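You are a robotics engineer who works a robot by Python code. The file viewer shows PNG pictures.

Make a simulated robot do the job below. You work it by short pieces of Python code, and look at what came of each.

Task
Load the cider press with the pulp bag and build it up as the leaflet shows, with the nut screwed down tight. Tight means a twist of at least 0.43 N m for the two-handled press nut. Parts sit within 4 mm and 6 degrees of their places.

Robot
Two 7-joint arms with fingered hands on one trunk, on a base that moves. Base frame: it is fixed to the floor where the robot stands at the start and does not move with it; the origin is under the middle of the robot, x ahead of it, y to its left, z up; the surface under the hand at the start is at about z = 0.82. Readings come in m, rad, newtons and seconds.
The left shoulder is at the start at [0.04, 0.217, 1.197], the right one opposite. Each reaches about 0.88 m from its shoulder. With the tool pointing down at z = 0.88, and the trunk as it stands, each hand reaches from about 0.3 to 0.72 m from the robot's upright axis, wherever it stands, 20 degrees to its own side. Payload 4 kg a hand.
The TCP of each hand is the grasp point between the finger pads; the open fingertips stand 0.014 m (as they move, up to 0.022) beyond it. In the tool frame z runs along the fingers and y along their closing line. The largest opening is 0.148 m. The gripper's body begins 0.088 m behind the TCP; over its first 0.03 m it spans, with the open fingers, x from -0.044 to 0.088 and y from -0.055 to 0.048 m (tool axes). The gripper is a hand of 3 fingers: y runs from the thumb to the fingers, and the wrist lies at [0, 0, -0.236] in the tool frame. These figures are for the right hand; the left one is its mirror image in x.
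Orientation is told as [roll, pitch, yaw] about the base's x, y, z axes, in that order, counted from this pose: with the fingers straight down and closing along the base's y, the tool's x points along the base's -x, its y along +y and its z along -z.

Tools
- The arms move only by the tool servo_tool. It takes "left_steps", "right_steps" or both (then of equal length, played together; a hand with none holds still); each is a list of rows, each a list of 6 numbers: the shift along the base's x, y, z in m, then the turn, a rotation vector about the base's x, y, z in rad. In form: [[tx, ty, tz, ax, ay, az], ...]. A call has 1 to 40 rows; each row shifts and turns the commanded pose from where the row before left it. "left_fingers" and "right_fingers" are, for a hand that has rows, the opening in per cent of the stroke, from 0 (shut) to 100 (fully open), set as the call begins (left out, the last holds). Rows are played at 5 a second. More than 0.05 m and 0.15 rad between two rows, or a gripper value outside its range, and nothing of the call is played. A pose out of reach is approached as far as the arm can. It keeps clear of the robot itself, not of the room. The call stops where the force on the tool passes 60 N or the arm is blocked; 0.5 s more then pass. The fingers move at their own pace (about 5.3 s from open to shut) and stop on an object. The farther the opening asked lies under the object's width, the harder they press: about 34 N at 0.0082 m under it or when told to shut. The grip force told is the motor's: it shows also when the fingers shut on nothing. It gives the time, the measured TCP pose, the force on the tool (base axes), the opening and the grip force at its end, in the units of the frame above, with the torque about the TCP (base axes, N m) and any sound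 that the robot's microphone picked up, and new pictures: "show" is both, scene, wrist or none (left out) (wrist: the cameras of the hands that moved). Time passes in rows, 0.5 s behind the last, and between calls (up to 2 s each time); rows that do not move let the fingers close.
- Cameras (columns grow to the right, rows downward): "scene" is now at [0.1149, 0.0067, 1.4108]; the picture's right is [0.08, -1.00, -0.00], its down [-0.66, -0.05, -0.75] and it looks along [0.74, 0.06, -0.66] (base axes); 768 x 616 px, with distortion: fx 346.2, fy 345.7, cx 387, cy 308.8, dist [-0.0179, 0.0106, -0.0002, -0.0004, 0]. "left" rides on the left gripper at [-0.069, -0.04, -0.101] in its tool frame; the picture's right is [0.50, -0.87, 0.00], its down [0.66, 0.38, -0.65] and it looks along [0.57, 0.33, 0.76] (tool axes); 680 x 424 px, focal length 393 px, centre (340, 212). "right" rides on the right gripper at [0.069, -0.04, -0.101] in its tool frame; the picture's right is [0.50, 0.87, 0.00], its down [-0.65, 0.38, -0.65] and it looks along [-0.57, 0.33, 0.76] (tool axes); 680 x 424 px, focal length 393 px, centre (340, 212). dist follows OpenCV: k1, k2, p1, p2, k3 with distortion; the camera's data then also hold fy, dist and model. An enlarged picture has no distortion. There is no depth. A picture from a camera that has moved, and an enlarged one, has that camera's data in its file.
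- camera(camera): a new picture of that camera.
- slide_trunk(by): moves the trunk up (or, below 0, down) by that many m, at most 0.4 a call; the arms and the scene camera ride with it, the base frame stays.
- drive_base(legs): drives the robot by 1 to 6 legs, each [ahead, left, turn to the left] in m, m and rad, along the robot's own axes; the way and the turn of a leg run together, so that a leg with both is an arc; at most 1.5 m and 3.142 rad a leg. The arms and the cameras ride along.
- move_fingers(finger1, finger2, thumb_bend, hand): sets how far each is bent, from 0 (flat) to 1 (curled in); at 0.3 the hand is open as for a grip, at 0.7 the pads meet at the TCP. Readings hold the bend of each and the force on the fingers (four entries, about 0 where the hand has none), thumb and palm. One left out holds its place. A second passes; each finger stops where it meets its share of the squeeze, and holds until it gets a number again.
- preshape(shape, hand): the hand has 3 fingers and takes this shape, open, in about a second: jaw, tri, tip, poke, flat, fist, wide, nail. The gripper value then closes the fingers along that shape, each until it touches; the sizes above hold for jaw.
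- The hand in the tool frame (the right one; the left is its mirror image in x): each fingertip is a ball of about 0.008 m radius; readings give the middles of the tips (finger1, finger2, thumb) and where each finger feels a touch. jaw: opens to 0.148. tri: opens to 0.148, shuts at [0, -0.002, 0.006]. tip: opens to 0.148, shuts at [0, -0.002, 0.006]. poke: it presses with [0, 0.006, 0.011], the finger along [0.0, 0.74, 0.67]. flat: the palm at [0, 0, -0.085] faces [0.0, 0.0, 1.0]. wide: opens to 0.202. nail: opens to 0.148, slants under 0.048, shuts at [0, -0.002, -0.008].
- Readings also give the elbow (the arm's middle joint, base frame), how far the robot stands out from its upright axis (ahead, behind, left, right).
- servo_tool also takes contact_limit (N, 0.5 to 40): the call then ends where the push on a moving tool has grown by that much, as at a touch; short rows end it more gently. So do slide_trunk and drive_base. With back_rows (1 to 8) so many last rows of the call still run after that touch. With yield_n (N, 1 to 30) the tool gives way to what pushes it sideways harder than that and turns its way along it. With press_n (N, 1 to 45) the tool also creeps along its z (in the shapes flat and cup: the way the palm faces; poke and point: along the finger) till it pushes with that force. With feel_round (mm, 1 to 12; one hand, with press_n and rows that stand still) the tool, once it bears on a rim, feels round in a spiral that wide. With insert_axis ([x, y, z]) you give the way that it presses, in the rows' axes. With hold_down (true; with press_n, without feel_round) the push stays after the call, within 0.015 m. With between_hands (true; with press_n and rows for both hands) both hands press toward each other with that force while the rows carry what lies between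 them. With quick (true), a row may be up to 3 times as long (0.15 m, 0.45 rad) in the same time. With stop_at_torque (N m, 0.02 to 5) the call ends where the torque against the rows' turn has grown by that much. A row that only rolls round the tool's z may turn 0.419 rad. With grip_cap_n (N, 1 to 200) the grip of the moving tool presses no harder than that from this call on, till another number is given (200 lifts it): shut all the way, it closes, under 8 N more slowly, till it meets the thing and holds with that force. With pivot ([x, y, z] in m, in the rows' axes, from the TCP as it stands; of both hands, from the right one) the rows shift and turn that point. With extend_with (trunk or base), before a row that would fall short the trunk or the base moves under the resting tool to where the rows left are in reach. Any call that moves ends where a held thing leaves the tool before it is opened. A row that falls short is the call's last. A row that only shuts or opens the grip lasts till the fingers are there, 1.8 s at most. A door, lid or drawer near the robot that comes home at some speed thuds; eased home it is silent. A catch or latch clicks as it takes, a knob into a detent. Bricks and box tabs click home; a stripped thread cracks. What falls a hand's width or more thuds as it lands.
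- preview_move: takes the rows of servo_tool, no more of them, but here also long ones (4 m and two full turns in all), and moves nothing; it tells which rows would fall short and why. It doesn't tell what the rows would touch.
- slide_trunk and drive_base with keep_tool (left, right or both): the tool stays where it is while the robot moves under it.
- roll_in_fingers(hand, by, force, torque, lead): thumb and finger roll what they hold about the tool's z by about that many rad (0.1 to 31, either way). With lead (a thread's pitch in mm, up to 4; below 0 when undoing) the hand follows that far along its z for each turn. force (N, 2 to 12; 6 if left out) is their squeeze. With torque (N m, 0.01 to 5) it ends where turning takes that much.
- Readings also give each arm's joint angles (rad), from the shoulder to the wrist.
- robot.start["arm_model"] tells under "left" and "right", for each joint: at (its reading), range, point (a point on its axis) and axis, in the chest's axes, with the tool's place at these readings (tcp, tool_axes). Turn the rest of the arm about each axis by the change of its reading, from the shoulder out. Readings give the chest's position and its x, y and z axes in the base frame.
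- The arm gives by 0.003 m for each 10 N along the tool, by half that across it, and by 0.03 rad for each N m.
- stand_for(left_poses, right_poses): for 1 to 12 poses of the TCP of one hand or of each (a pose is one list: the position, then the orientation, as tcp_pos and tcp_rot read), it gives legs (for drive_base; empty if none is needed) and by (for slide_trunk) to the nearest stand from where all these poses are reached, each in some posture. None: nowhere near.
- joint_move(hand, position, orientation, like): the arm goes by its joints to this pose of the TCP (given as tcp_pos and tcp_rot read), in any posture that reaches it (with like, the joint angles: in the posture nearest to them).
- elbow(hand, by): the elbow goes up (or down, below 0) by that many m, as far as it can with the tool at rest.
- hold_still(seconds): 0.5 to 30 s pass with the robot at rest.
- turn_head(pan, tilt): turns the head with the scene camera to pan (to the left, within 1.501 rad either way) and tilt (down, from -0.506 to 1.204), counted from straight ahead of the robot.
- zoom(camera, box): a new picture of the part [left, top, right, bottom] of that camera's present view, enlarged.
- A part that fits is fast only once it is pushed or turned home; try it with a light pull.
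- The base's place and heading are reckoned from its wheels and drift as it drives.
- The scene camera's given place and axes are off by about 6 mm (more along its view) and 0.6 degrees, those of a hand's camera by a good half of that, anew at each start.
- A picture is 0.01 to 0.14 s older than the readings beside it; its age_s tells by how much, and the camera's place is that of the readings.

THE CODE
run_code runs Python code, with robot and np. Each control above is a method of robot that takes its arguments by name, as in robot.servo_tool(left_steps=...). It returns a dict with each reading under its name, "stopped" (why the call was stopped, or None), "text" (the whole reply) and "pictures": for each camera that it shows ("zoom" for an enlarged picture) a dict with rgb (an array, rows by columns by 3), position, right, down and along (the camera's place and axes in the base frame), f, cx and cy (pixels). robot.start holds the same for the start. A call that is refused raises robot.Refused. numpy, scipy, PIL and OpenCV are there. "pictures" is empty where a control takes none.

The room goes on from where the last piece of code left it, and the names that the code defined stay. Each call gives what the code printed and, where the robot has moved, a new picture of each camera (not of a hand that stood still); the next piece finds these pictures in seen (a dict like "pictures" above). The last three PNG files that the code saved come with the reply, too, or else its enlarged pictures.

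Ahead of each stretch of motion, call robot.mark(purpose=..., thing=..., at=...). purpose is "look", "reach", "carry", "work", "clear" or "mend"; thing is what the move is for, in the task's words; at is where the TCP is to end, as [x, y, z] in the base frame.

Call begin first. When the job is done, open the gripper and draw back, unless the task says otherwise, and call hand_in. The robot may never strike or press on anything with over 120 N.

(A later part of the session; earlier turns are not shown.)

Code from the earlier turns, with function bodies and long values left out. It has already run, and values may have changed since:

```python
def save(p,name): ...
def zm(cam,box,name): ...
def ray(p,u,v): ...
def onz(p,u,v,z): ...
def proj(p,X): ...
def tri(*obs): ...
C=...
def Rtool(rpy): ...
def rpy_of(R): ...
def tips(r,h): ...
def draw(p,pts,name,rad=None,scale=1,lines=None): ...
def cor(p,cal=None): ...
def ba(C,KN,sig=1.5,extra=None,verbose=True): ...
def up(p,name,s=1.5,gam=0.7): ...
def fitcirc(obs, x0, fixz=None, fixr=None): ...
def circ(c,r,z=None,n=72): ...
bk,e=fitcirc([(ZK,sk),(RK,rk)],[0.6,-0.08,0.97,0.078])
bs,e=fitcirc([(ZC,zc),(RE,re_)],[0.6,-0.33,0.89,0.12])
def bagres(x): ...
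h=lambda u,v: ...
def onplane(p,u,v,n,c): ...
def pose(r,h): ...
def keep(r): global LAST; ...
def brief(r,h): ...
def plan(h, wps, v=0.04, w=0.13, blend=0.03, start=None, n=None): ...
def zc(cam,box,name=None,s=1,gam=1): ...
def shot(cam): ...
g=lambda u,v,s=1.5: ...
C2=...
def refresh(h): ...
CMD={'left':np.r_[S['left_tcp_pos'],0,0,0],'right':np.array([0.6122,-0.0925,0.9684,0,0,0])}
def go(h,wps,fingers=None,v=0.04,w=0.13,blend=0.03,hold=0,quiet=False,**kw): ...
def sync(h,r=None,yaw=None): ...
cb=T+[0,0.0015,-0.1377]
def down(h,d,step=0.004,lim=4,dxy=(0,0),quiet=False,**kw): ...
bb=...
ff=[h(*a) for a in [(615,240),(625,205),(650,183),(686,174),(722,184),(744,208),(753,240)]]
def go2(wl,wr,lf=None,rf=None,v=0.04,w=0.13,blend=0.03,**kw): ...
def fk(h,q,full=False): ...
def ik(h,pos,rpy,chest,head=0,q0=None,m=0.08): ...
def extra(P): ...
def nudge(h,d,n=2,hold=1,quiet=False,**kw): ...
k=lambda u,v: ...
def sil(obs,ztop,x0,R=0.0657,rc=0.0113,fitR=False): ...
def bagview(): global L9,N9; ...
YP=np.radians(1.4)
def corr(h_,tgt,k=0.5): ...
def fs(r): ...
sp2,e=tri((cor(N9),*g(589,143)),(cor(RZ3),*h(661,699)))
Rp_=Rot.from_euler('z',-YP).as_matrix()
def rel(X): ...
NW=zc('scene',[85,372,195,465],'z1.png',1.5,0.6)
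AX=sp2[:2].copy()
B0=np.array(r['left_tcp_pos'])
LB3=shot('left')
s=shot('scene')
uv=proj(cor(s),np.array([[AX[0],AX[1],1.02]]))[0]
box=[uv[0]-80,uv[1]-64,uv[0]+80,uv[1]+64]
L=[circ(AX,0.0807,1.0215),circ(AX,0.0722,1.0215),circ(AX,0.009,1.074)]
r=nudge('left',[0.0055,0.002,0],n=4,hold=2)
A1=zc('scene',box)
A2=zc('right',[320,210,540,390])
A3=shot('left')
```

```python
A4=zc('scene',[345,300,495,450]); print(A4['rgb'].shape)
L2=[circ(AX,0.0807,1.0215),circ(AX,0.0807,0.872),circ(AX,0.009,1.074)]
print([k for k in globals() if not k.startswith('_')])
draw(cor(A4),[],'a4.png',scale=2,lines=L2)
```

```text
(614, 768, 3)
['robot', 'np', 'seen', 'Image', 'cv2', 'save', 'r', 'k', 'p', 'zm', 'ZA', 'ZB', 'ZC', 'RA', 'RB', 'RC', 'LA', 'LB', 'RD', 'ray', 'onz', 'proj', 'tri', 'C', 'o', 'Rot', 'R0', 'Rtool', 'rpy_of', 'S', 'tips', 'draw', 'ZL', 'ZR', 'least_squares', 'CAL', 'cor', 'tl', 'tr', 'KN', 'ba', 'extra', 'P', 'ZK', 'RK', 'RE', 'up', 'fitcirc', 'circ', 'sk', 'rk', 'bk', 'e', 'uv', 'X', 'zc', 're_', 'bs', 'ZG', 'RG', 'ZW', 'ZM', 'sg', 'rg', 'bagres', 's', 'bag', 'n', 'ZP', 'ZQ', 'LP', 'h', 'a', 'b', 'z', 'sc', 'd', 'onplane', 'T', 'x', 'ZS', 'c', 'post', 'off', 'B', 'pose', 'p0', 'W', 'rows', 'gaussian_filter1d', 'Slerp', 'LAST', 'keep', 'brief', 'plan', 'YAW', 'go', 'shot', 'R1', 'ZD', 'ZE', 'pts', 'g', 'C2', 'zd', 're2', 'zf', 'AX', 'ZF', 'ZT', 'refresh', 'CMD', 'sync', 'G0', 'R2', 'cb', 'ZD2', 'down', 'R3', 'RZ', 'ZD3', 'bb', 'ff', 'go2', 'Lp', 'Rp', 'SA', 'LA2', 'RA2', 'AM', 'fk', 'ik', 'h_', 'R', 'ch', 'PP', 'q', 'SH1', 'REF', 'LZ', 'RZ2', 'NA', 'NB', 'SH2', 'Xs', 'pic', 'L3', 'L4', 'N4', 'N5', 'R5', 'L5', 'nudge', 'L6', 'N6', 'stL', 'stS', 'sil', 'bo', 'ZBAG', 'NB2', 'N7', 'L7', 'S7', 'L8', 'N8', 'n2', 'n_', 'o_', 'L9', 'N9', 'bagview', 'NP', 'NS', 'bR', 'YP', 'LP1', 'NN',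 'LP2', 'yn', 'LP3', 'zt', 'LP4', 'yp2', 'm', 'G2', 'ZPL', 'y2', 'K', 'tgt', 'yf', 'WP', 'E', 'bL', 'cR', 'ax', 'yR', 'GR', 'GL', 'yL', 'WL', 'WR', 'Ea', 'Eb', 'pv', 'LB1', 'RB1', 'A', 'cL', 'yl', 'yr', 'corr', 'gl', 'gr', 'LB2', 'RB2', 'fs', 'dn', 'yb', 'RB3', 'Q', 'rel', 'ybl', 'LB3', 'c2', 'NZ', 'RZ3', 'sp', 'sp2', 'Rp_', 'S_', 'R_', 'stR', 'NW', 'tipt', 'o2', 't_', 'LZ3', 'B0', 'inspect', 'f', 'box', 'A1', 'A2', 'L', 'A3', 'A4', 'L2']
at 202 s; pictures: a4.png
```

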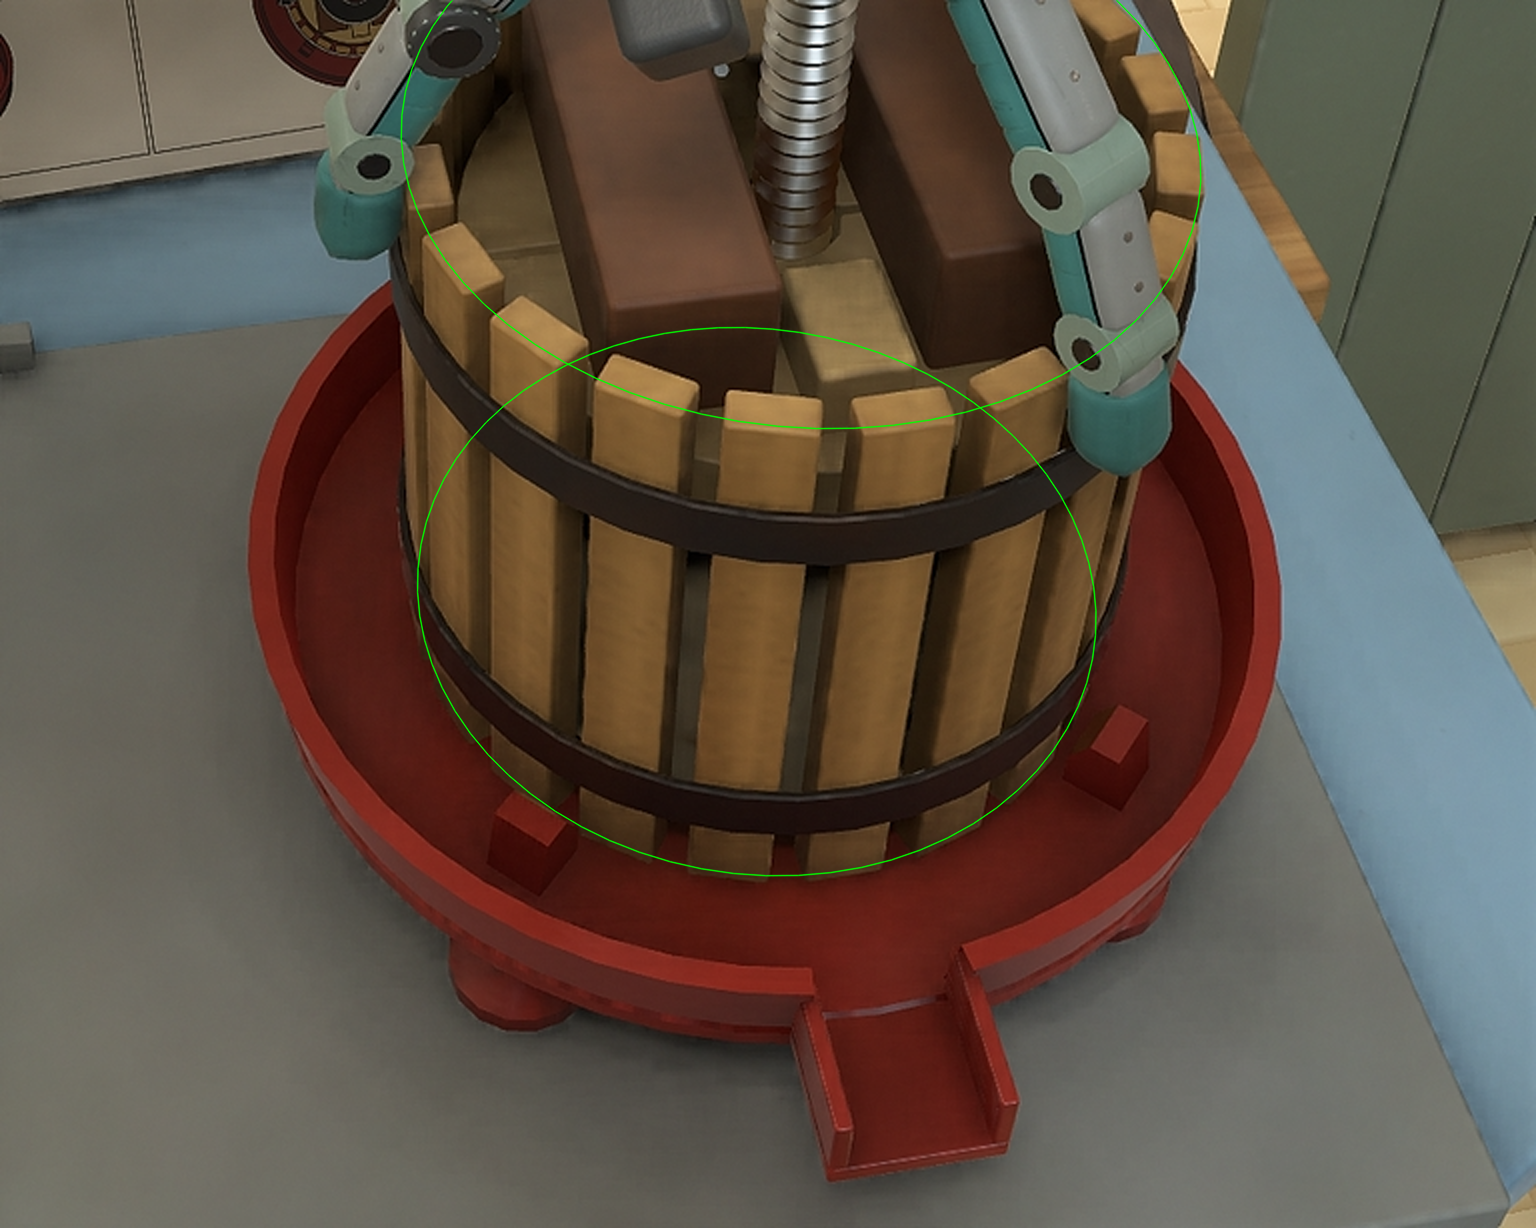

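```python
print('bk',bk,'bs',bs,'cb',cb,'bb',bb,'ff',ff,'C',C,'C2',C2)
for z in (0.868,0.870,0.872):
    print(z,[np.round(np.hypot(*(onz(cor(A4),*h(u,v),z)[:2]-AX)),4) for u,v in [(730,878),(845,877),(620,850),(950,841),(1020,785)]])
print([np.round(np.hypot(*(onz(cor(A4),*h(u,v),1.0215)[:2]-AX)),4) for u,v in [(773,425),(905,424),(640,396),(535,342),(1025,389),(1197,170)]])
```

```text
[ 58,  55,  49]],

       [[ 79,  54,  25],
        [ 81,  55,  27],
        [ 76,  52,  25],
        ...,
        [ 58,  55,  48],
        [ 60,  57,  50],
        [ 61,  58,  52]],

       [[ 83,  56,  28],
        [ 80,  55,  27],
        [ 73,  49,  23],
        ...,
        [ 58,  55,  48],
        [ 58,  55,  48],
        [ 57,  55,  48]],

       ...,

       [[ 66,  60,  50],
        [ 50,  39,  27],
        [ 58,  43,  31],
        ...,
        [131, 133, 124],
        [132, 134, 126],
        [134, 135, 128]],

       [[ 65,  60,  52],
        [ 52,  40,  30],
        [ 58,  43,  31],
        ...,
        [131, 133, 124],
        [133, 134, 126],
        [134, 135, 127]],

       [[ 65,  61,  54],
        [ 56,  45,  37],
        [ 55,  41,  30],
        ...,
        [133, 135, 127],
        [134, 136, 128],
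        [134, 135, 128]]], shape=(614, 768, 3), dtype=uint8), 'cam': 'scene'}, 166.5, 165.83333333333334), ({'position': array([ 0.3376, -0.2405,  1.1951]), 'right': array([-0.5005,  0.8658,  0.0002]), 'down': array([0.6559, 0.379 , 0.6527]), 'along': array([ 0.565 ,  0.3267, -0.7576]), 'f': 877.6, 'cx': 697.1, 'cy': 361.5, 'age_s': 0.024, 'rgb': array([[[132,  89,  71],
        [131,  99,  81],
        [129, 111,  93],
        ...,
        [ 95,  61,  44],
        [100,  65,  47],
        [103,  68,  49]],

       [[139, 118,  98],
        [134, 118,  99],
        [129, 121, 103],
        ...,
        [ 96,  62,  44],
        [101,  66,  48],
        [104,  68,  50]],

       [[129, 127, 107],
        [128, 127, 108],
        [125, 126, 107],
        ...,
        [ 98,  63,  46],
        [102,  66,  47],
        [103,  67,  48]],

       ...,

       [[145, 146, 147],
        [147, 148, 149],
        [144, 146, 146],
        ...,
        [102,  98,  90],
        [101,  96,  89],
        [ 98,  94,  86]],

       [[146, 148, 148],
        [146, 147, 148],
        [145, 147, 147],
        ...,
        [100,  96,  88],
        [ 99,  94,  86],
        [ 98,  94,  86]],

       [[145, 147, 148],
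        [146, 148, 149],
        [146, 147, 148],
        ...,
        [ 99,  96,  87],
        [ 99,  95,  86],
        [ 96,  92,  84]]], shape=(424, 680, 3), dtype=uint8), 'cam': 'right'}, 348.75, 322.25)], 'l2ob': [({'position': array([0.1159, 0.0078, 1.4107]), 'right': array([ 0.0799, -0.9968,  0.0001]), 'down': array([-0.6627, -0.0532, -0.747 ]), 'along': array([ 0.7446,  0.0597, -0.6649]), 'f': 1620.6, 'cx': -490.3, 'cy': 41.2, 'age_s': 0.039, 'rgb': array([[[ 80,  54,  26],
        [ 81,  55,  27],
        [ 79,  54,  27],
        ...,
        [ 59,  57,  49],
        [ 57,  55,  47],
        [ 58,  55,  49]],

       [[ 79,  54,  25],
        [ 81,  55,  27],
        [ 76,  52,  25],
        ...,
        [ 58,  55,  48],
        [ 60,  57,  50],
        [ 61,  58,  52]],

       [[ 83,  56,  28],
        [ 80,  55,  27],
        [ 73,  49,  23],
        ...,
        [ 58,  55,  48],
        [ 58,  55,  48],
        [ 57,  55,  48]],

       ...,

       [[ 66,  60,  50],
        [ 50,  39,  27],
        [ 58,  43,  31],
        ...,
        [131, 133, 124],
        [132, 134, 126],
        [134, 135, 128]],

       [[ 65,  60,  52],
        [ 52,  40,  30],
        [ 58,  43,  31],
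        ...,
        [131, 133, 124],
        [133, 134, 126],
        [134, 135, 127]],

       [[ 65,  61,  54],
        [ 56,  45,  37],
        [ 55,  41,  30],
        ...,
        [133, 135, 127],
        [134, 136, 128],
        [134, 135, 128]]], shape=(614, 768, 3), dtype=uint8), 'cam': 'scene'}, 139.83333333333334, 150.5), ({'position': array([ 0.3376, -0.2405,  1.1951]), 'right': array([-0.5005,  0.8658,  0.0002]), 'down': array([0.6559, 0.379 , 0.6527]), 'along': array([ 0.565 ,  0.3267, -0.7576]), 'f': 877.6, 'cx': 697.1, 'cy': 361.5, 'age_s': 0.024, 'rgb': array([[[132,  89,  71],
        [131,  99,  81],
        [129, 111,  93],
        ...,
        [ 95,  61,  44],
        [100,  65,  47],
        [103,  68,  49]],

       [[139, 118,  98],
        [134, 118,  99],
        [129, 121, 103],
        ...,
        [ 96,  62,  44],
        [101,  66,  48],
        [104,  68,  50]],

       [[129, 127, 107],
        [128, 127, 108],
        [125, 126, 107],
        ...,
        [ 98,  63,  46],
        [102,  66,  47],
        [103,  67,  48]],

       ...,

       [[145, 146, 147],
        [147, 148, 149],
        [144, 146, 146],
        ...,
        [102,  98,  90],
        [101,  96,  89],
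        [ 98,  94,  86]],

       [[146, 148, 148],
        [146, 147, 148],
        [145, 147, 147],
        ...,
        [100,  96,  88],
        [ 99,  94,  86],
        [ 98,  94,  86]],

       [[145, 147, 148],
        [146, 148, 149],
        [146, 147, 148],
        ...,
        [ 99,  96,  87],
        [ 99,  95,  86],
        [ 96,  92,  84]]], shape=(424, 680, 3), dtype=uint8), 'cam': 'right'}, 365.25, 341.75)], 'l2st': [({'position': array([0.1159, 0.0078, 1.4107]), 'right': array([ 0.0799, -0.9968,  0.0001]), 'down': array([-0.6627, -0.0532, -0.747 ]), 'along': array([ 0.7446,  0.0597, -0.6649]), 'f': 1620.6, 'cx': -490.3, 'cy': 41.2, 'age_s': 0.039, 'rgb': array([[[ 80,  54,  26],
        [ 81,  55,  27],
        [ 79,  54,  27],
        ...,
        [ 59,  57,  49],
        [ 57,  55,  47],
        [ 58,  55,  49]],

       [[ 79,  54,  25],
        [ 81,  55,  27],
        [ 76,  52,  25],
        ...,
        [ 58,  55,  48],
        [ 60,  57,  50],
        [ 61,  58,  52]],

       [[ 83,  56,  28],
        [ 80,  55,  27],
        [ 73,  49,  23],
        ...,
        [ 58,  55,  48],
        [ 58,  55,  48],
        [ 57,  55,  48]],

       ...,

       [[ 66,  60,  50],
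        [ 50,  39,  27],
        [ 58,  43,  31],
        ...,
        [131, 133, 124],
        [132, 134, 126],
        [134, 135, 128]],

       [[ 65,  60,  52],
        [ 52,  40,  30],
        [ 58,  43,  31],
        ...,
        [131, 133, 124],
        [133, 134, 126],
        [134, 135, 127]],

       [[ 65,  61,  54],
        [ 56,  45,  37],
        [ 55,  41,  30],
        ...,
        [133, 135, 127],
        [134, 136, 128],
        [134, 135, 128]]], shape=(614, 768, 3), dtype=uint8), 'cam': 'scene'}, 166.5, 137.16666666666666), ({'position': array([ 0.3376, -0.2405,  1.1951]), 'right': array([-0.5005,  0.8658,  0.0002]), 'down': array([0.6559, 0.379 , 0.6527]), 'along': array([ 0.565 ,  0.3267, -0.7576]), 'f': 877.6, 'cx': 697.1, 'cy': 361.5, 'age_s': 0.024, 'rgb': array([[[132,  89,  71],
        [131,  99,  81],
        [129, 111,  93],
        ...,
        [ 95,  61,  44],
        [100,  65,  47],
        [103,  68,  49]],

       [[139, 118,  98],
        [134, 118,  99],
        [129, 121, 103],
        ...,
        [ 96,  62,  44],
        [101,  66,  48],
        [104,  68,  50]],

       [[129, 127, 107],
        [128, 127, 108],
        [125, 126, 107],
        ...,
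        [ 98,  63,  46],
        [102,  66,  47],
        [103,  67,  48]],

       ...,

       [[145, 146, 147],
        [147, 148, 149],
        [144, 146, 146],
        ...,
        [102,  98,  90],
        [101,  96,  89],
        [ 98,  94,  86]],

       [[146, 148, 148],
        [146, 147, 148],
        [145, 147, 147],
        ...,
        [100,  96,  88],
        [ 99,  94,  86],
        [ 98,  94,  86]],

       [[145, 147, 148],
        [146, 148, 149],
        [146, 147, 148],
        ...,
        [ 99,  96,  87],
        [ 99,  95,  86],
        [ 96,  92,  84]]], shape=(424, 680, 3), dtype=uint8), 'cam': 'right'}, 346.25, 351.25)]}
0.868 [np.float64(0.0796), np.float64(0.0801), np.float64(0.0796), np.float64(0.0799), np.float64(0.0791)]
0.87 [np.float64(0.0808), np.float64(0.0813), np.float64(0.0808), np.float64(0.0809), np.float64(0.0797)]
0.872 [np.float64(0.0821), np.float64(0.0824), np.float64(0.082), np.float64(0.0818), np.float64(0.0804)]
[np.float64(0.0807), np.float64(0.0809), np.float64(0.0807), np.float64(0.0803), np.float64(0.0802), np.float64(0.0801)]
at 202 s; pictures: none, as the robot has not moved
```

```python
WC=np.array([0.5816,0.204]); NC=np.array([0.5005,0.197])
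LW=[circ(WC,0.046,0.840),circ(WC,0.021,0.8488),circ(WC,0.0098,0.8488),circ(NC,0.020,0.8625),circ(NC,0.0095,0.8625)]
B1=zc('scene',[85,372,205,468]); draw(cor(B1),[],'b1.png',scale=1.5,lines=LW)
B2=zc('right',[455,325,575,400]); draw(cor(B2),[],'b2.png',scale=2,lines=LW)
draw(cor(NW),[],'b3.png',scale=1.5,lines=LW)
```

```text
at 202 s; pictures: b1.png, b2.png, b3.png
```

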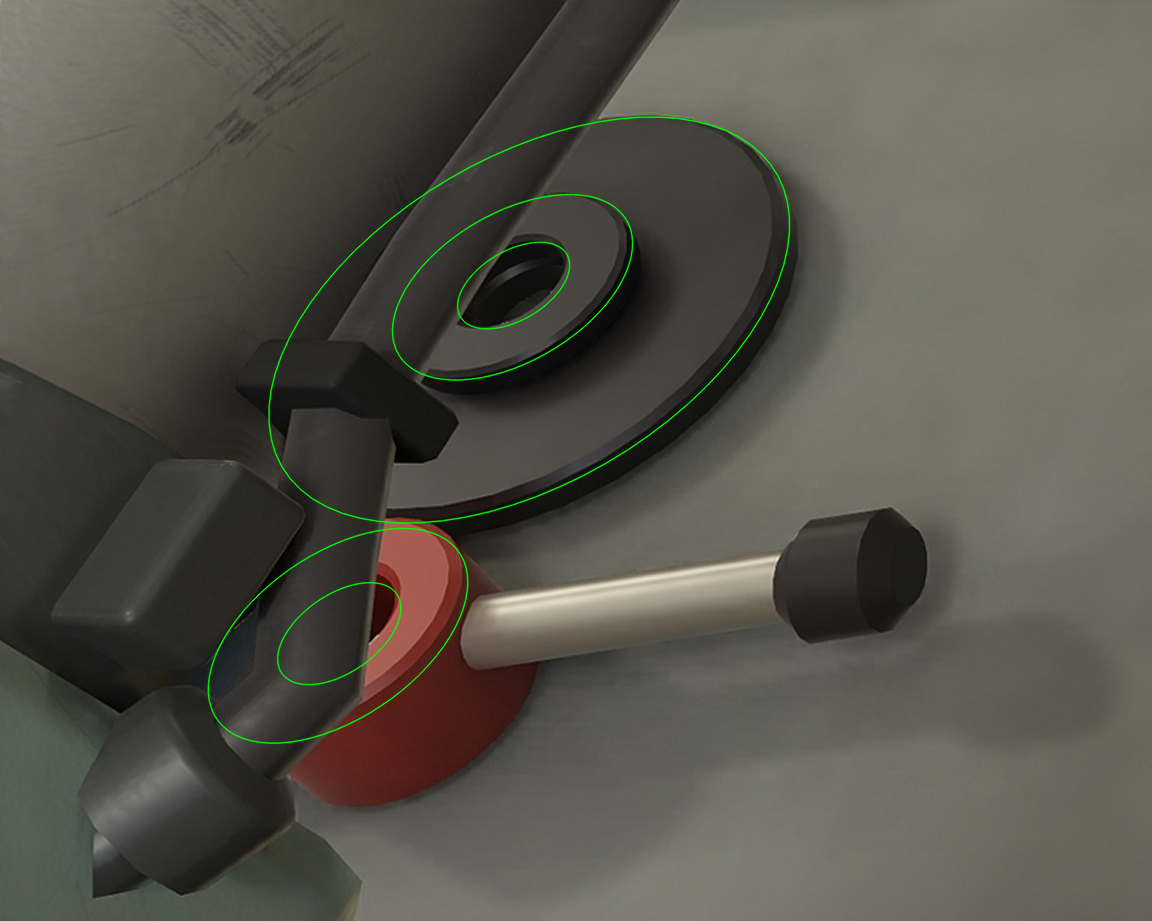

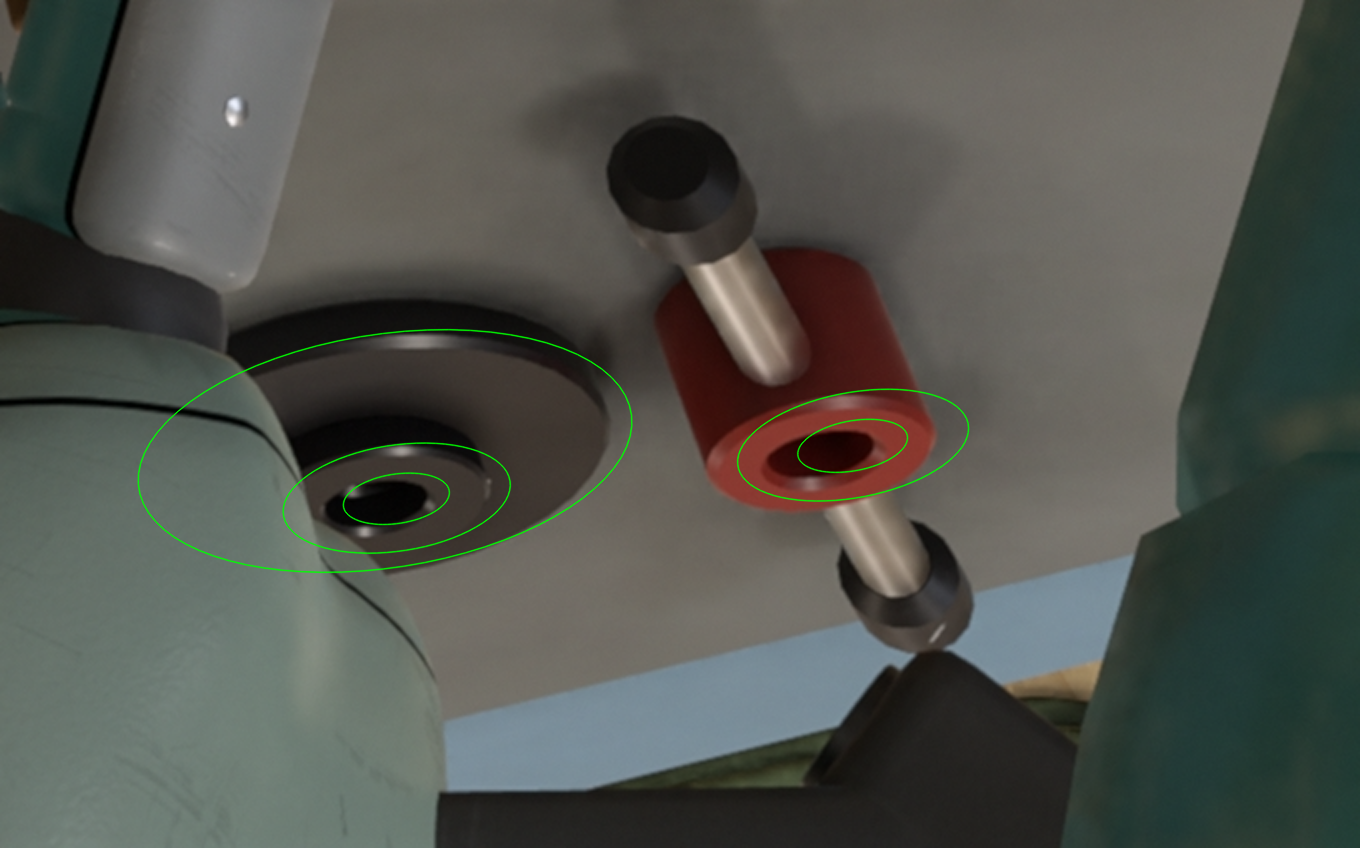

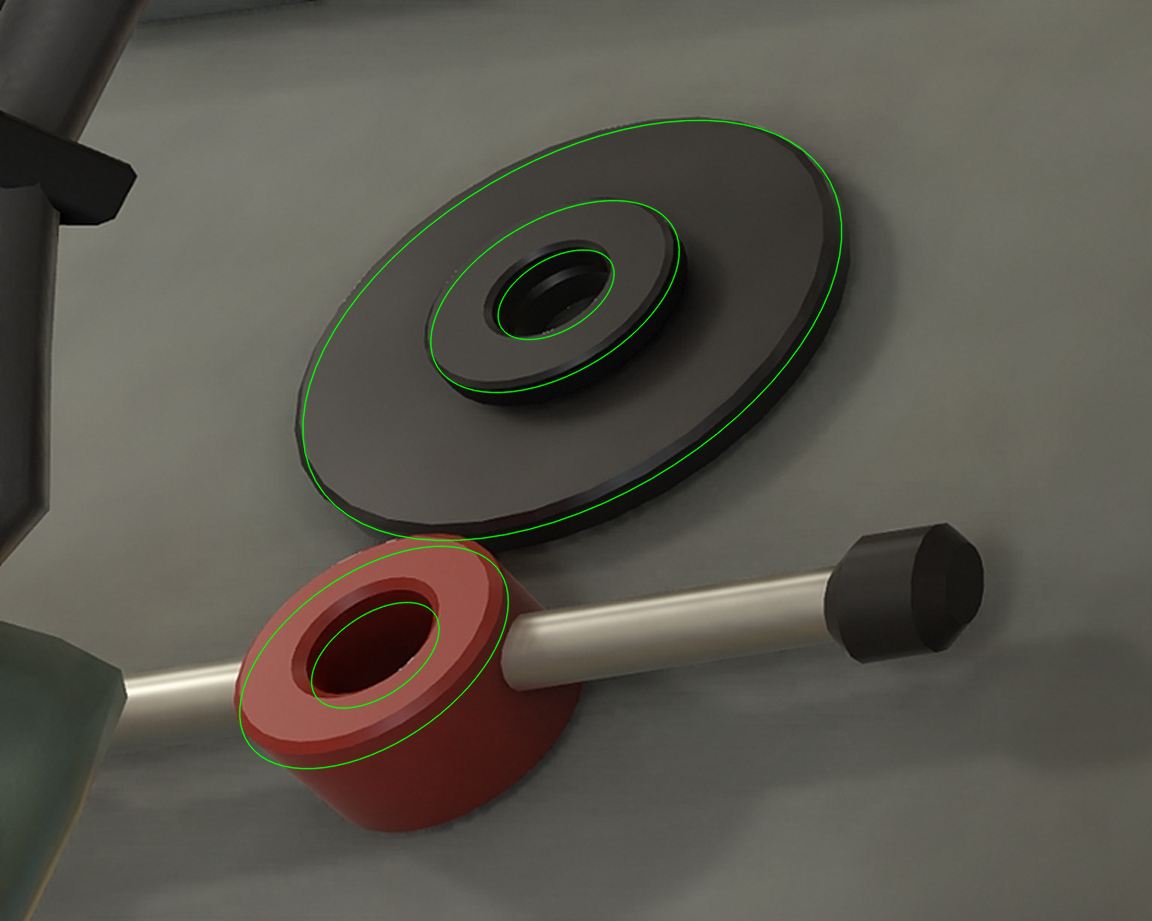

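```python
WC=np.array([0.5825,0.2045]); NC=np.array([0.503,0.198])
robot.mark(purpose='clear',thing='basket',at=[0.5615,-0.329,1.05])
rows=[[-0.0005,0,0,0,0,0]]*3+[[0]*6]+[[0,0,0.008,0,0,0],[0,0,0.014,0,0,0],[0,0,0.018,0,0,0]]
r=keep(robot.servo_tool(left_steps=rows,left_fingers=92)); CMD['left']+=np.sum(rows,0); brief(r,'left')
if not r['stopped'] and max(r['left_finger forces'])<1:
    robot.mark(purpose='reach',thing='washer',at=[WC[0],WC[1],0.856])
    x,y=CMD['left'][:2]; y0=CMD['left'][5]
    r=go('left',[[x,y,1.125,y0],[0.555,-0.19,1.125,y0-0.3],[0.57,0.10,1.02,np.pi/2+0.25],[WC[0],WC[1],0.95,np.pi/2],[WC[0],WC[1],0.895,np.pi/2]],fingers=29,v=0.035,blend=0.02,hold=1)
    LW=[circ(WC,0.046,0.840),circ(WC,0.021,0.8488),circ(WC,0.0098,0.8488),circ(NC,0.020,0.8625),circ(NC,0.0095,0.8625)]
    LW1=shot('left'); draw(cor(LW1),tips(r,'left'),'a3.png',scale=2,lines=LW)
```

```text
t 205.8 stopped None
  tcp_pos [0.5612, -0.3271, 1.0508]
  tcp_rot [0.0, 0.002, -3.114]
  ft_force [0.3, -0.7, -0.1]
  moment [0.01, -0.01, -0.03]
  opening 0.1852
  gripper_force 0.0
  bend [0.14, 0.14, 0.09]
  finger forces [0.0, 0.0, 0.0, 0.0, 0.0, 0.0]
  fingertips [[-0.0864, 0.0493, -0.0059], [0.0866, 0.0496, -0.0061], [-0.0003, -0.1014, -0.0074]]
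  joint angles [1.688, 0.113, -1.452, 1.354, -2.227, 2.133, 2.339]
  elbow [0.4996, -0.0524, 1.2419]
  | left joints allow a turn about the tool's z of: [5.411, -1.047]
t 211.4 stopped None
  tcp_pos [0.583, 0.2083, 0.8974]
  tcp_rot [-0.001, 0.0, 1.571]
  ft_force [0.4, 0.2, -0.1]
  moment [0.04, -0.04, 0.01]
  opening 0.0575
  gripper_force 0.2
  bend [0.55, 0.54, 0.54]
  finger forces [0.1, 0.0, 0.0, 0.1, 0.1, 0.0]
  fingertips [[-0.0312, 0.0177, 0.0065], [0.0324, 0.0184, 0.0066], [0.0005, -0.0381, 0.0062]]
  joint angles [1.62, 1.328, -1.834, 1.672, -2.065, 1.611, 0.086]
  elbow [0.333, 0.3277, 1.1967]
  | left joints allow a turn about the tool's z of: [3.142, -2.967]
  cmd [0.5825 0.2045 0.895  0.     0.     1.5708]
at 211 s; pictures: scene, left, a3.png
```

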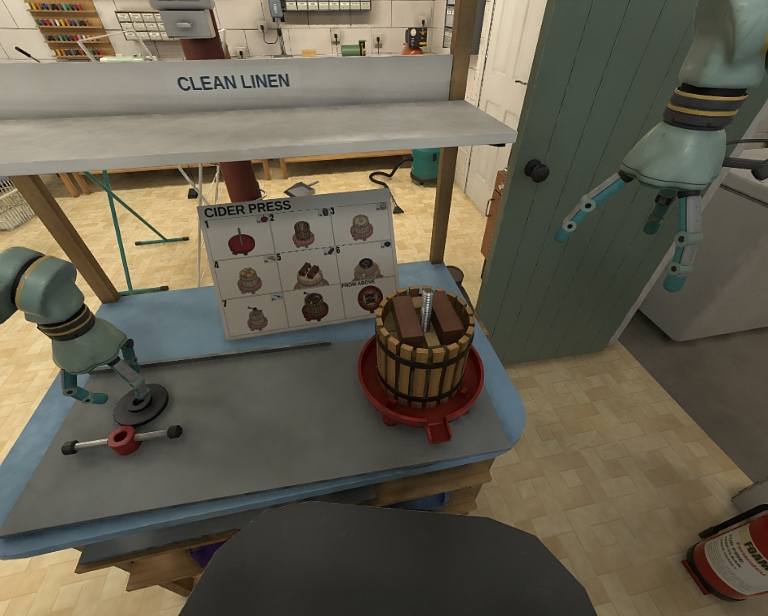

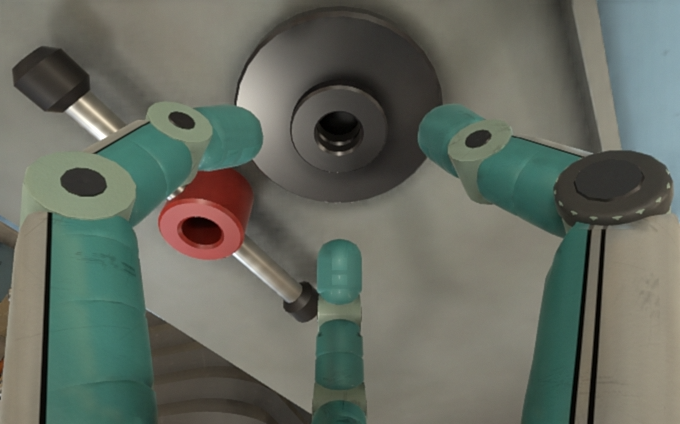

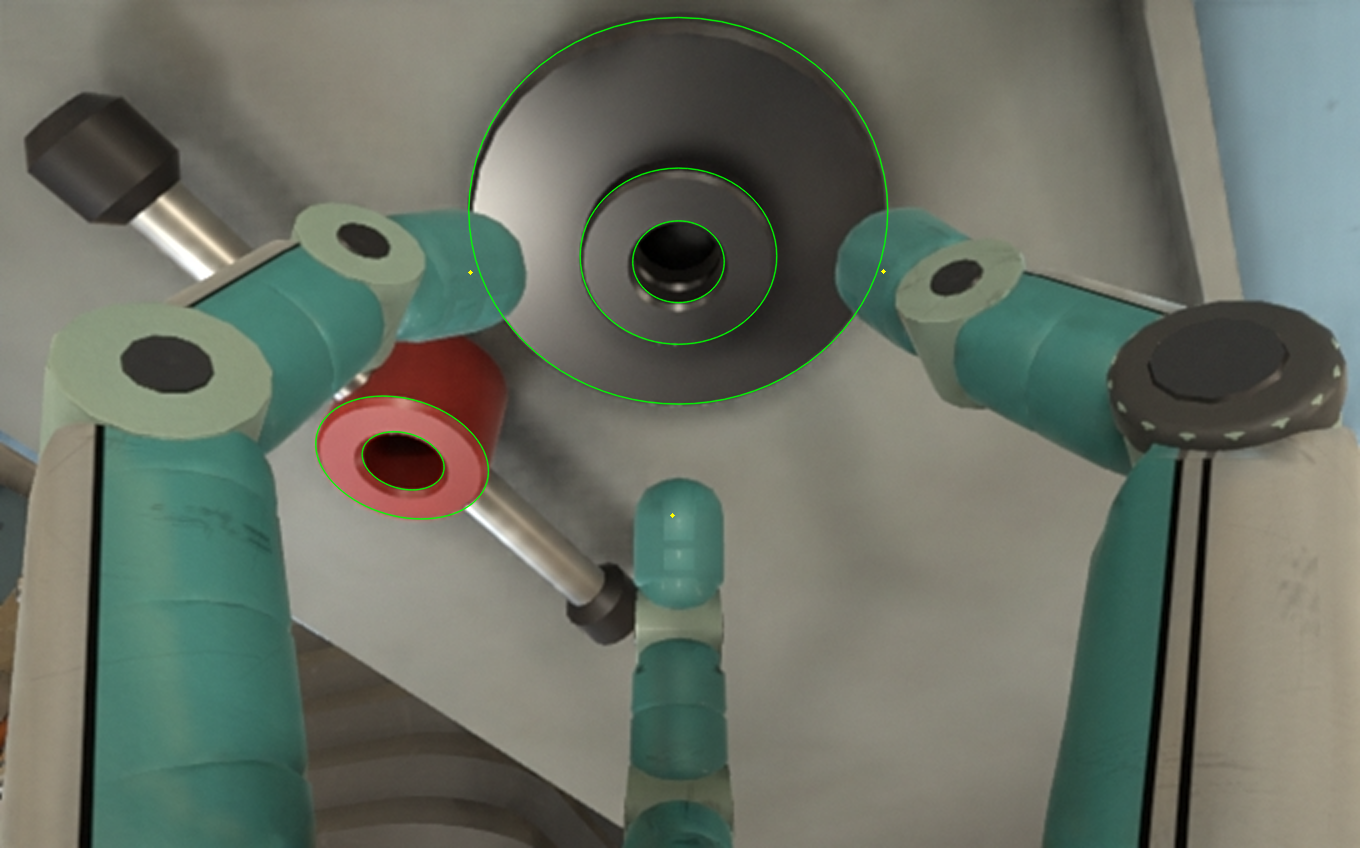

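```python
def rect(cx,cy,lx,ly,z,c=None):
    c=AX if c is None else c
    Rz=np.array([[np.cos(YP),-np.sin(YP)],[np.sin(YP),np.cos(YP)]])
    P=np.array([[cx-lx,cy-ly],[cx+lx,cy-ly],[cx+lx,cy+ly],[cx-lx,cy+ly],[cx-lx,cy-ly]])
    return np.c_[P@Rz.T+c[:2],np.full(5,z)]
A1=zc('scene',[361,268,489,370],'a1.png',2); A2=zc('right',[345,230,505,360],'a2.png',2)
print(A1['rgb'].shape,A2['rgb'].shape)
```

```text
(614, 768, 3) (424, 680, 3)
at 211 s; pictures: a1.png, a2.png
```

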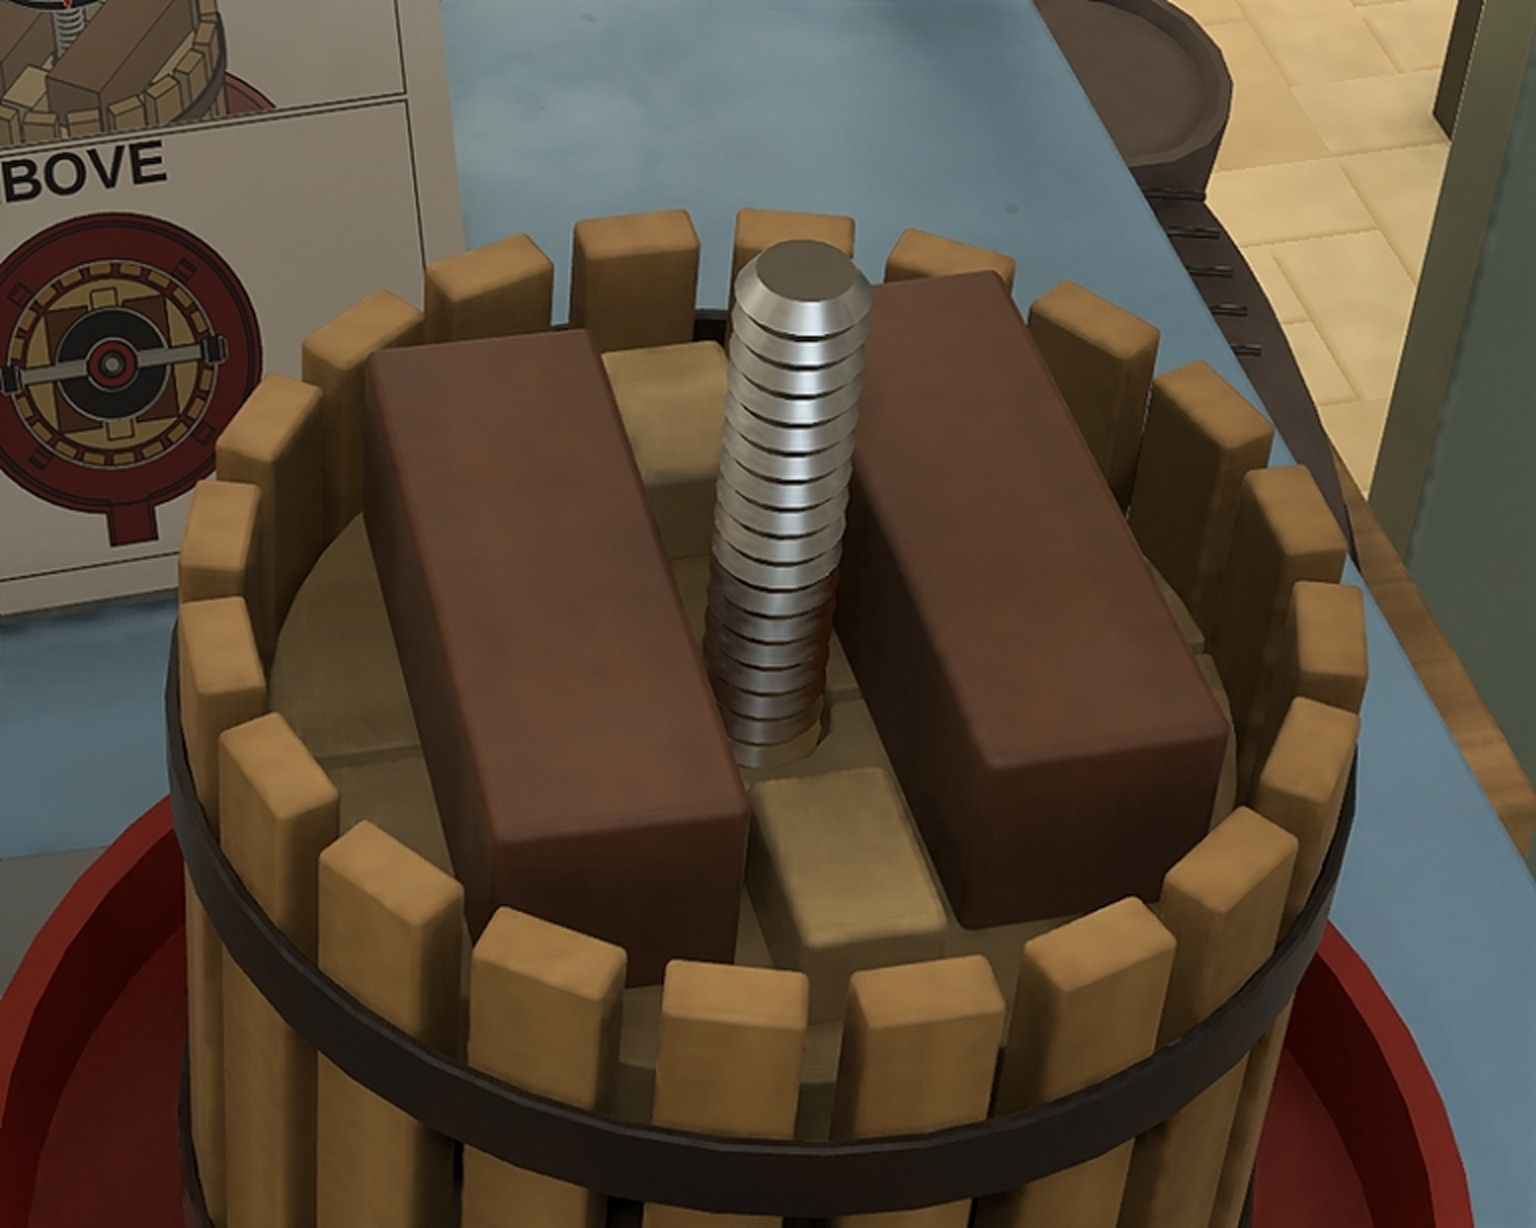

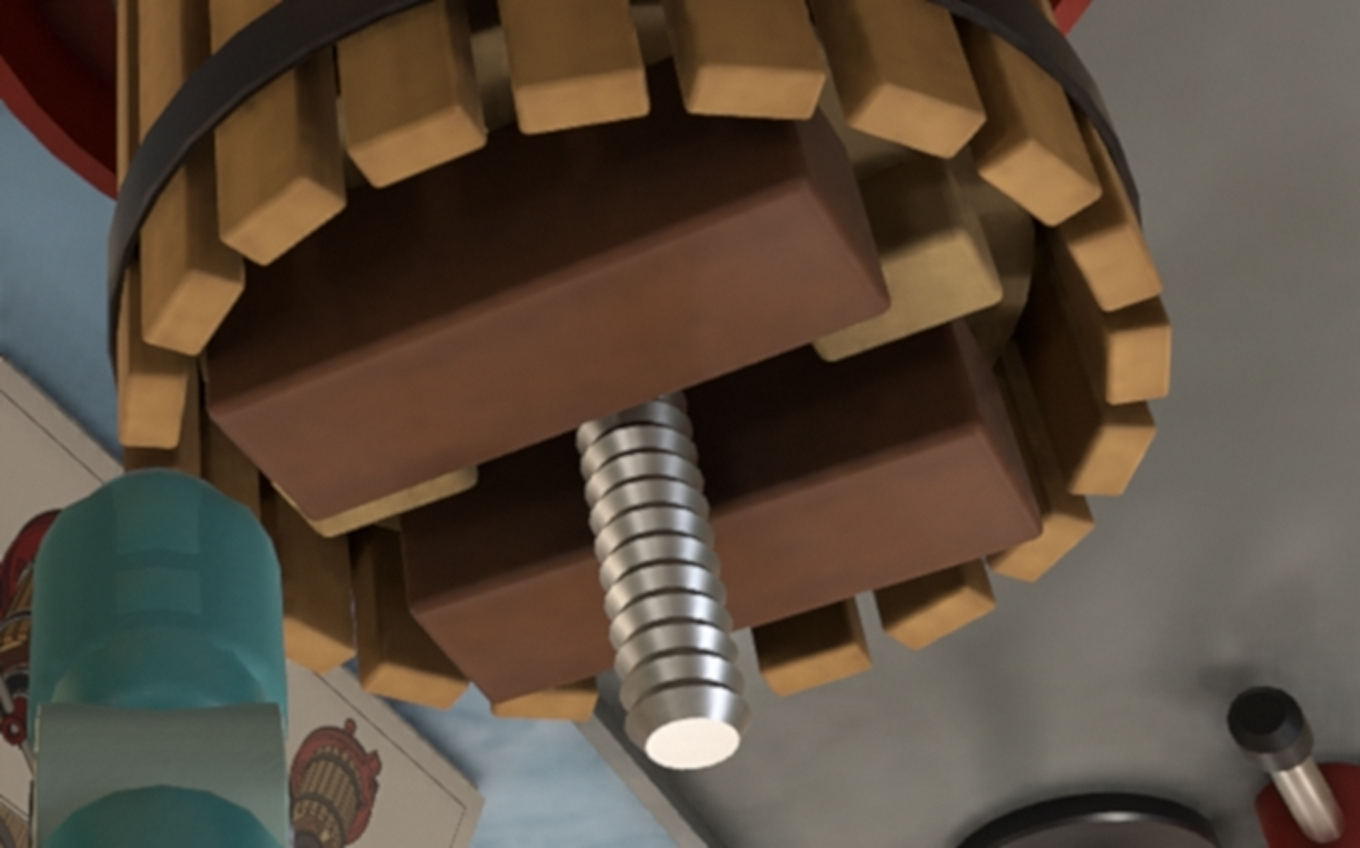

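```python
a,b=cor(A1),cor(A2)
def T2(p,q): 
    X,e=tri((a,*h(*p)),(b,*h(*q))); return X,e
sp3,e=T2((804,270),(692,743)); print('spindle',sp3,e)
def rel3(X): return Rp_@(X-np.r_[sp3[:2],0])
P={'b1NL':((988,767),(891,304)),'b1NR':((1228,724),(805,174)),'b1FR':((995,270),(209,416)),
   'b2NL':((497,842),(1043,533)),'b2NR':((750,808),(979,420)),'b2FR':((586,329),(410,611)),'b2FL':((369,353),(494,706)),
   'nk_FL':((750,781),(829,364)),'nk_NL':((806,947),(1003,298)),'nk_NR':((947,927),(962,226)),'fk_FL':((596,354),(325,540))}
Q={}
for k,(p,q) in P.items():
    X,e=T2(p,q); Q[k]=rel3(X); print(k,Q[k].round(4),e.round(4))
print('b1',(Q['b1NL']+Q['b1FR'])/2,np.degrees(np.arctan2(*(Q['b1FR']-Q['b1NR'])[1::-1])))
print('b2',(Q['b2NL']+Q['b2FR']+Q['b2NR']+Q['b2FL'])/4,np.degrees(np.arctan2(*(Q['b2FR']-Q['b2NR'])[1::-1])))
rim=[(797,212),(632,215),(478,252),(345,318),(240,412),(188,528),(188,650),(250,775),(370,893),(535,980),(735,1022),(935,1020),(1118,968),(1250,877),(1338,757),(1367,630),(1327,505),(1237,398),(1113,305),(960,243)]
x,sd=fitcirc([(A1,[h(*p) for p in rim])],[AX[0],AX[1],1.0215,0.0807],fixz=Q['b1NL'][2]-0.007); print('rim',rel3(x[:3]),x[3],sd)
```

```text
spindle [ 0.5624 -0.3307  1.0751] [0.0002 0.0002]
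b1NL [-0.0464 -0.0167  1.027 ] [0.0001 0.0001]
b1NR [-0.0451 -0.0497  1.0276] [0.0004 0.0004]
b1FR [ 0.0512 -0.0457  1.0281] [0.0006 0.0006]
b2NL [-0.0489  0.0489  1.0273] [0.0003 0.0003]
b2NR [-0.049   0.0157  1.0274] [0. 0.]
b2FR [0.0478 0.0166 1.0278] [0.0004 0.0004]
b2FL [0.0475 0.0487 1.0282] [0.0006 0.0006]
nk_FL [-0.0304  0.0102  1.0126] [0.0003 0.0003]
nk_NL [-0.0591  0.0098  1.0114] [0.0005 0.0005]
nk_NR [-0.0588 -0.0092  1.0113] [0.0003 0.0003]
fk_FL [0.06   0.0118 1.0123] [0.0006 0.0006]
b1 [ 0.0024 -0.0312  1.0275] 2.34061077568402
b2 [-0.0007  0.0325  1.0277] 0.5294307835161907
rim [0.0002 0.0006 1.02  ] 0.08111489070675433 0.0003778073584124887
at 211 s; pictures: none, as the robot has not moved
```

```python
AX=sp3[:2].copy()
r=go('left',[[WC[0],WC[1]-0.001,0.861,np.pi/2]],v=0.014,quiet=True); print(r['left_tcp_pos'],r['left_ft_force'])
err=WC-np.array(r['left_tcp_pos'][:2]); print(err)
r=down('left',0.010,step=0.002,lim=2.5,dxy=np.clip(err,-0.003,0.003))
LW2=shot('left'); draw(cor(LW2),tips(r,'left'),'a3.png',scale=2,lines=LW); print(tips(r,'left'))
```

```text
[0.5825, 0.206, 0.8627] [0.7, 0.9, -0.1]
[ 0.     -0.0015]
t 215.5 stopped stopped in row 5 (left hand): the force on the tool changed by as much as was asked; the commanded pose now lies on the row's line, as far along as the tool got
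  tcp_pos [0.5829, 0.2031, 0.8559]
  tcp_rot [0.001, 0.002, 1.571]
  ft_force [0.7, 0.1, -0.6]
  moment [-0.01, -0.04, -0.01]
  opening 0.0581
  gripper_force 0.0
  bend [0.54, 0.54, 0.54]
  finger forces [0.1, 0.0, 0.0, 0.0, 0.0, 0.0]
  fingertips [[-0.0312, 0.0177, 0.0065], [0.0318, 0.0193, 0.006], [0.0005, -0.0381, 0.0062]]
  joint angles [1.515, 1.3, -1.834, 1.646, -2.044, 1.485, 0.145]
  elbow [0.3423, 0.3209, 1.1837]
  | left joints allow a turn about the tool's z of: [3.142, -2.967] | stopped in row 5 (left hand): the force on the tool changed by as much as was asked; the commanded pose now lies on the row's line, as far along as the tool got
[[0.5652 0.2343 0.8494]
 [0.5636 0.1713 0.85  ]
 [0.621  0.2026 0.8497]]
at 216 s; pictures: scene, left, a3.png
```

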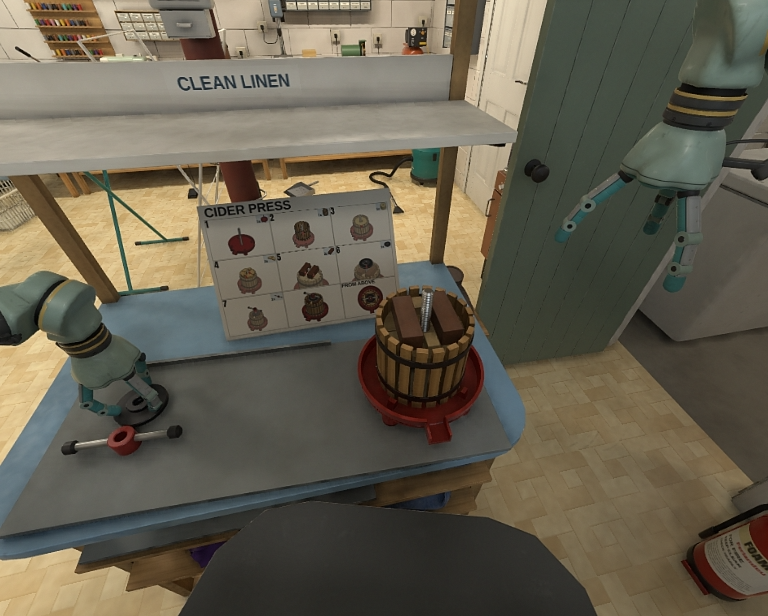

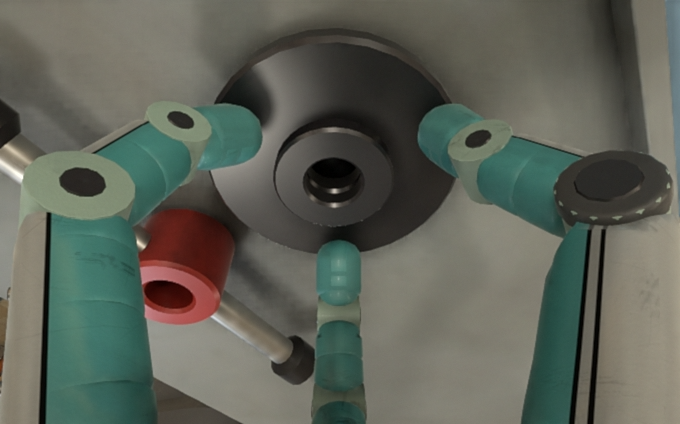

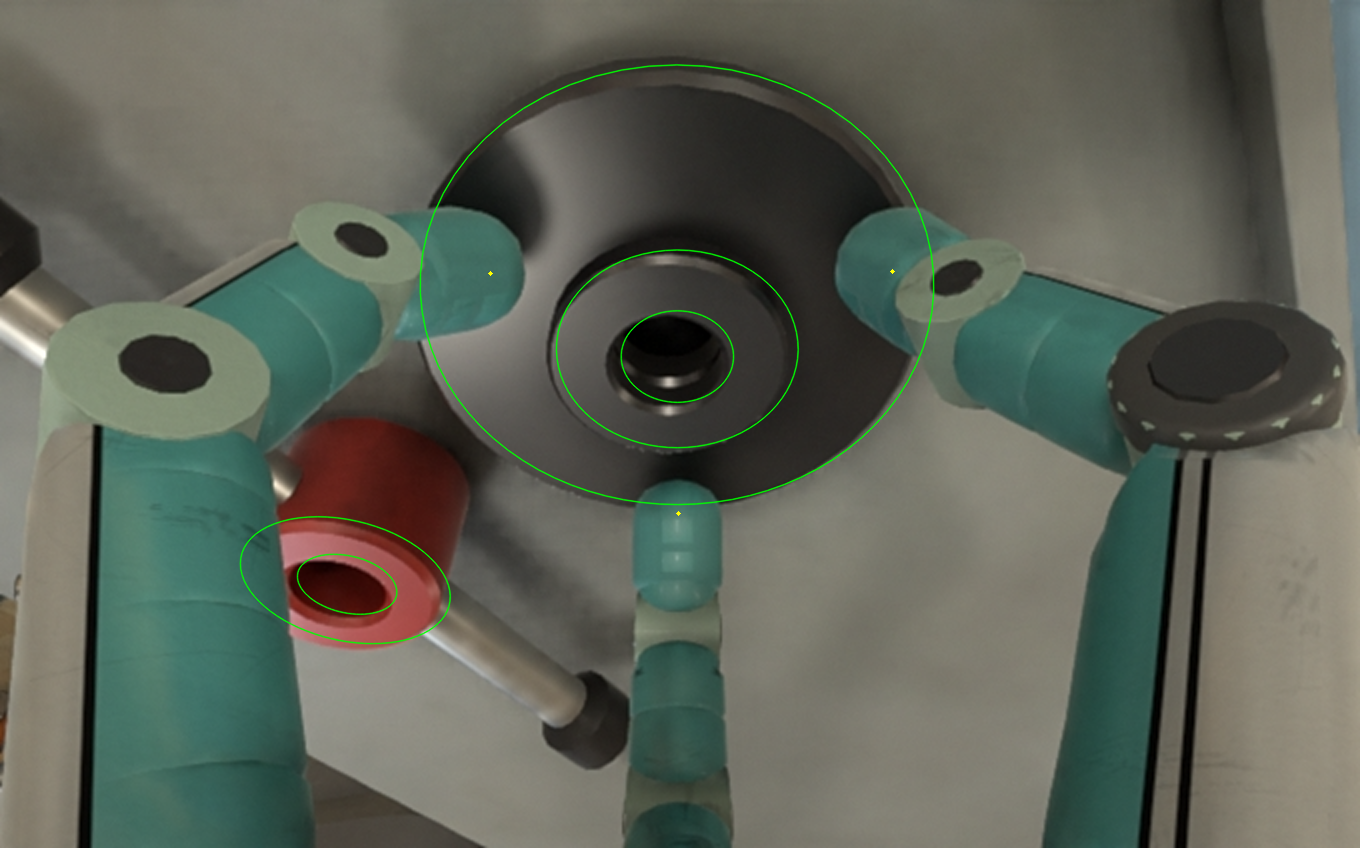

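```python
r=nudge('left',[-0.0008,0.0008,-0.0003],n=2,hold=5,left_fingers=10,grip_cap_n=16)
LW2=shot('left'); draw(cor(LW2),tips(r,'left'),'a3.png',scale=2,lines=LW); print(tips(r,'left'))
B1=zc('scene',[85,355,205,451],'b1.png',1.5)
```

```text
t 217.7 stopped None
  tcp_pos [0.5824, 0.2032, 0.8602]
  tcp_rot [-0.006, 0.001, 1.57]
  ft_force [0.1, 0.8, 5.8]
  moment [0.04, 0.0, -0.04]
  opening 0.0368
  gripper_force 15.7
  bend [0.62, 0.63, 0.61]
  finger forces [12.0, 10.3, 0.0, 0.0, 14.1, 0.0]
  fingertips [[-0.0206, 0.0096, 0.0041], [0.0197, 0.0112, 0.0037], [-0.0001, -0.0201, 0.0025]]
  joint angles [1.518, 1.307, -1.833, 1.655, -2.049, 1.489, 0.148]
  elbow [0.342, 0.3264, 1.1847]
  | left joints allow a turn about the tool's z of: [3.142, -2.967] | left_mean force: [-0.22, 0.4, 5.91] | left_touch: [[-0.019, 0.0105, 0.0126], [0.0175, 0.0096, 0.0127], [-0.0013, -0.0196, 0.0113]]
[[0.5728 0.2238 0.856 ]
 [0.5712 0.1835 0.8565]
 [0.6025 0.2033 0.8578]]
at 218 s; pictures: scene, left, a3.png, b1.png
```

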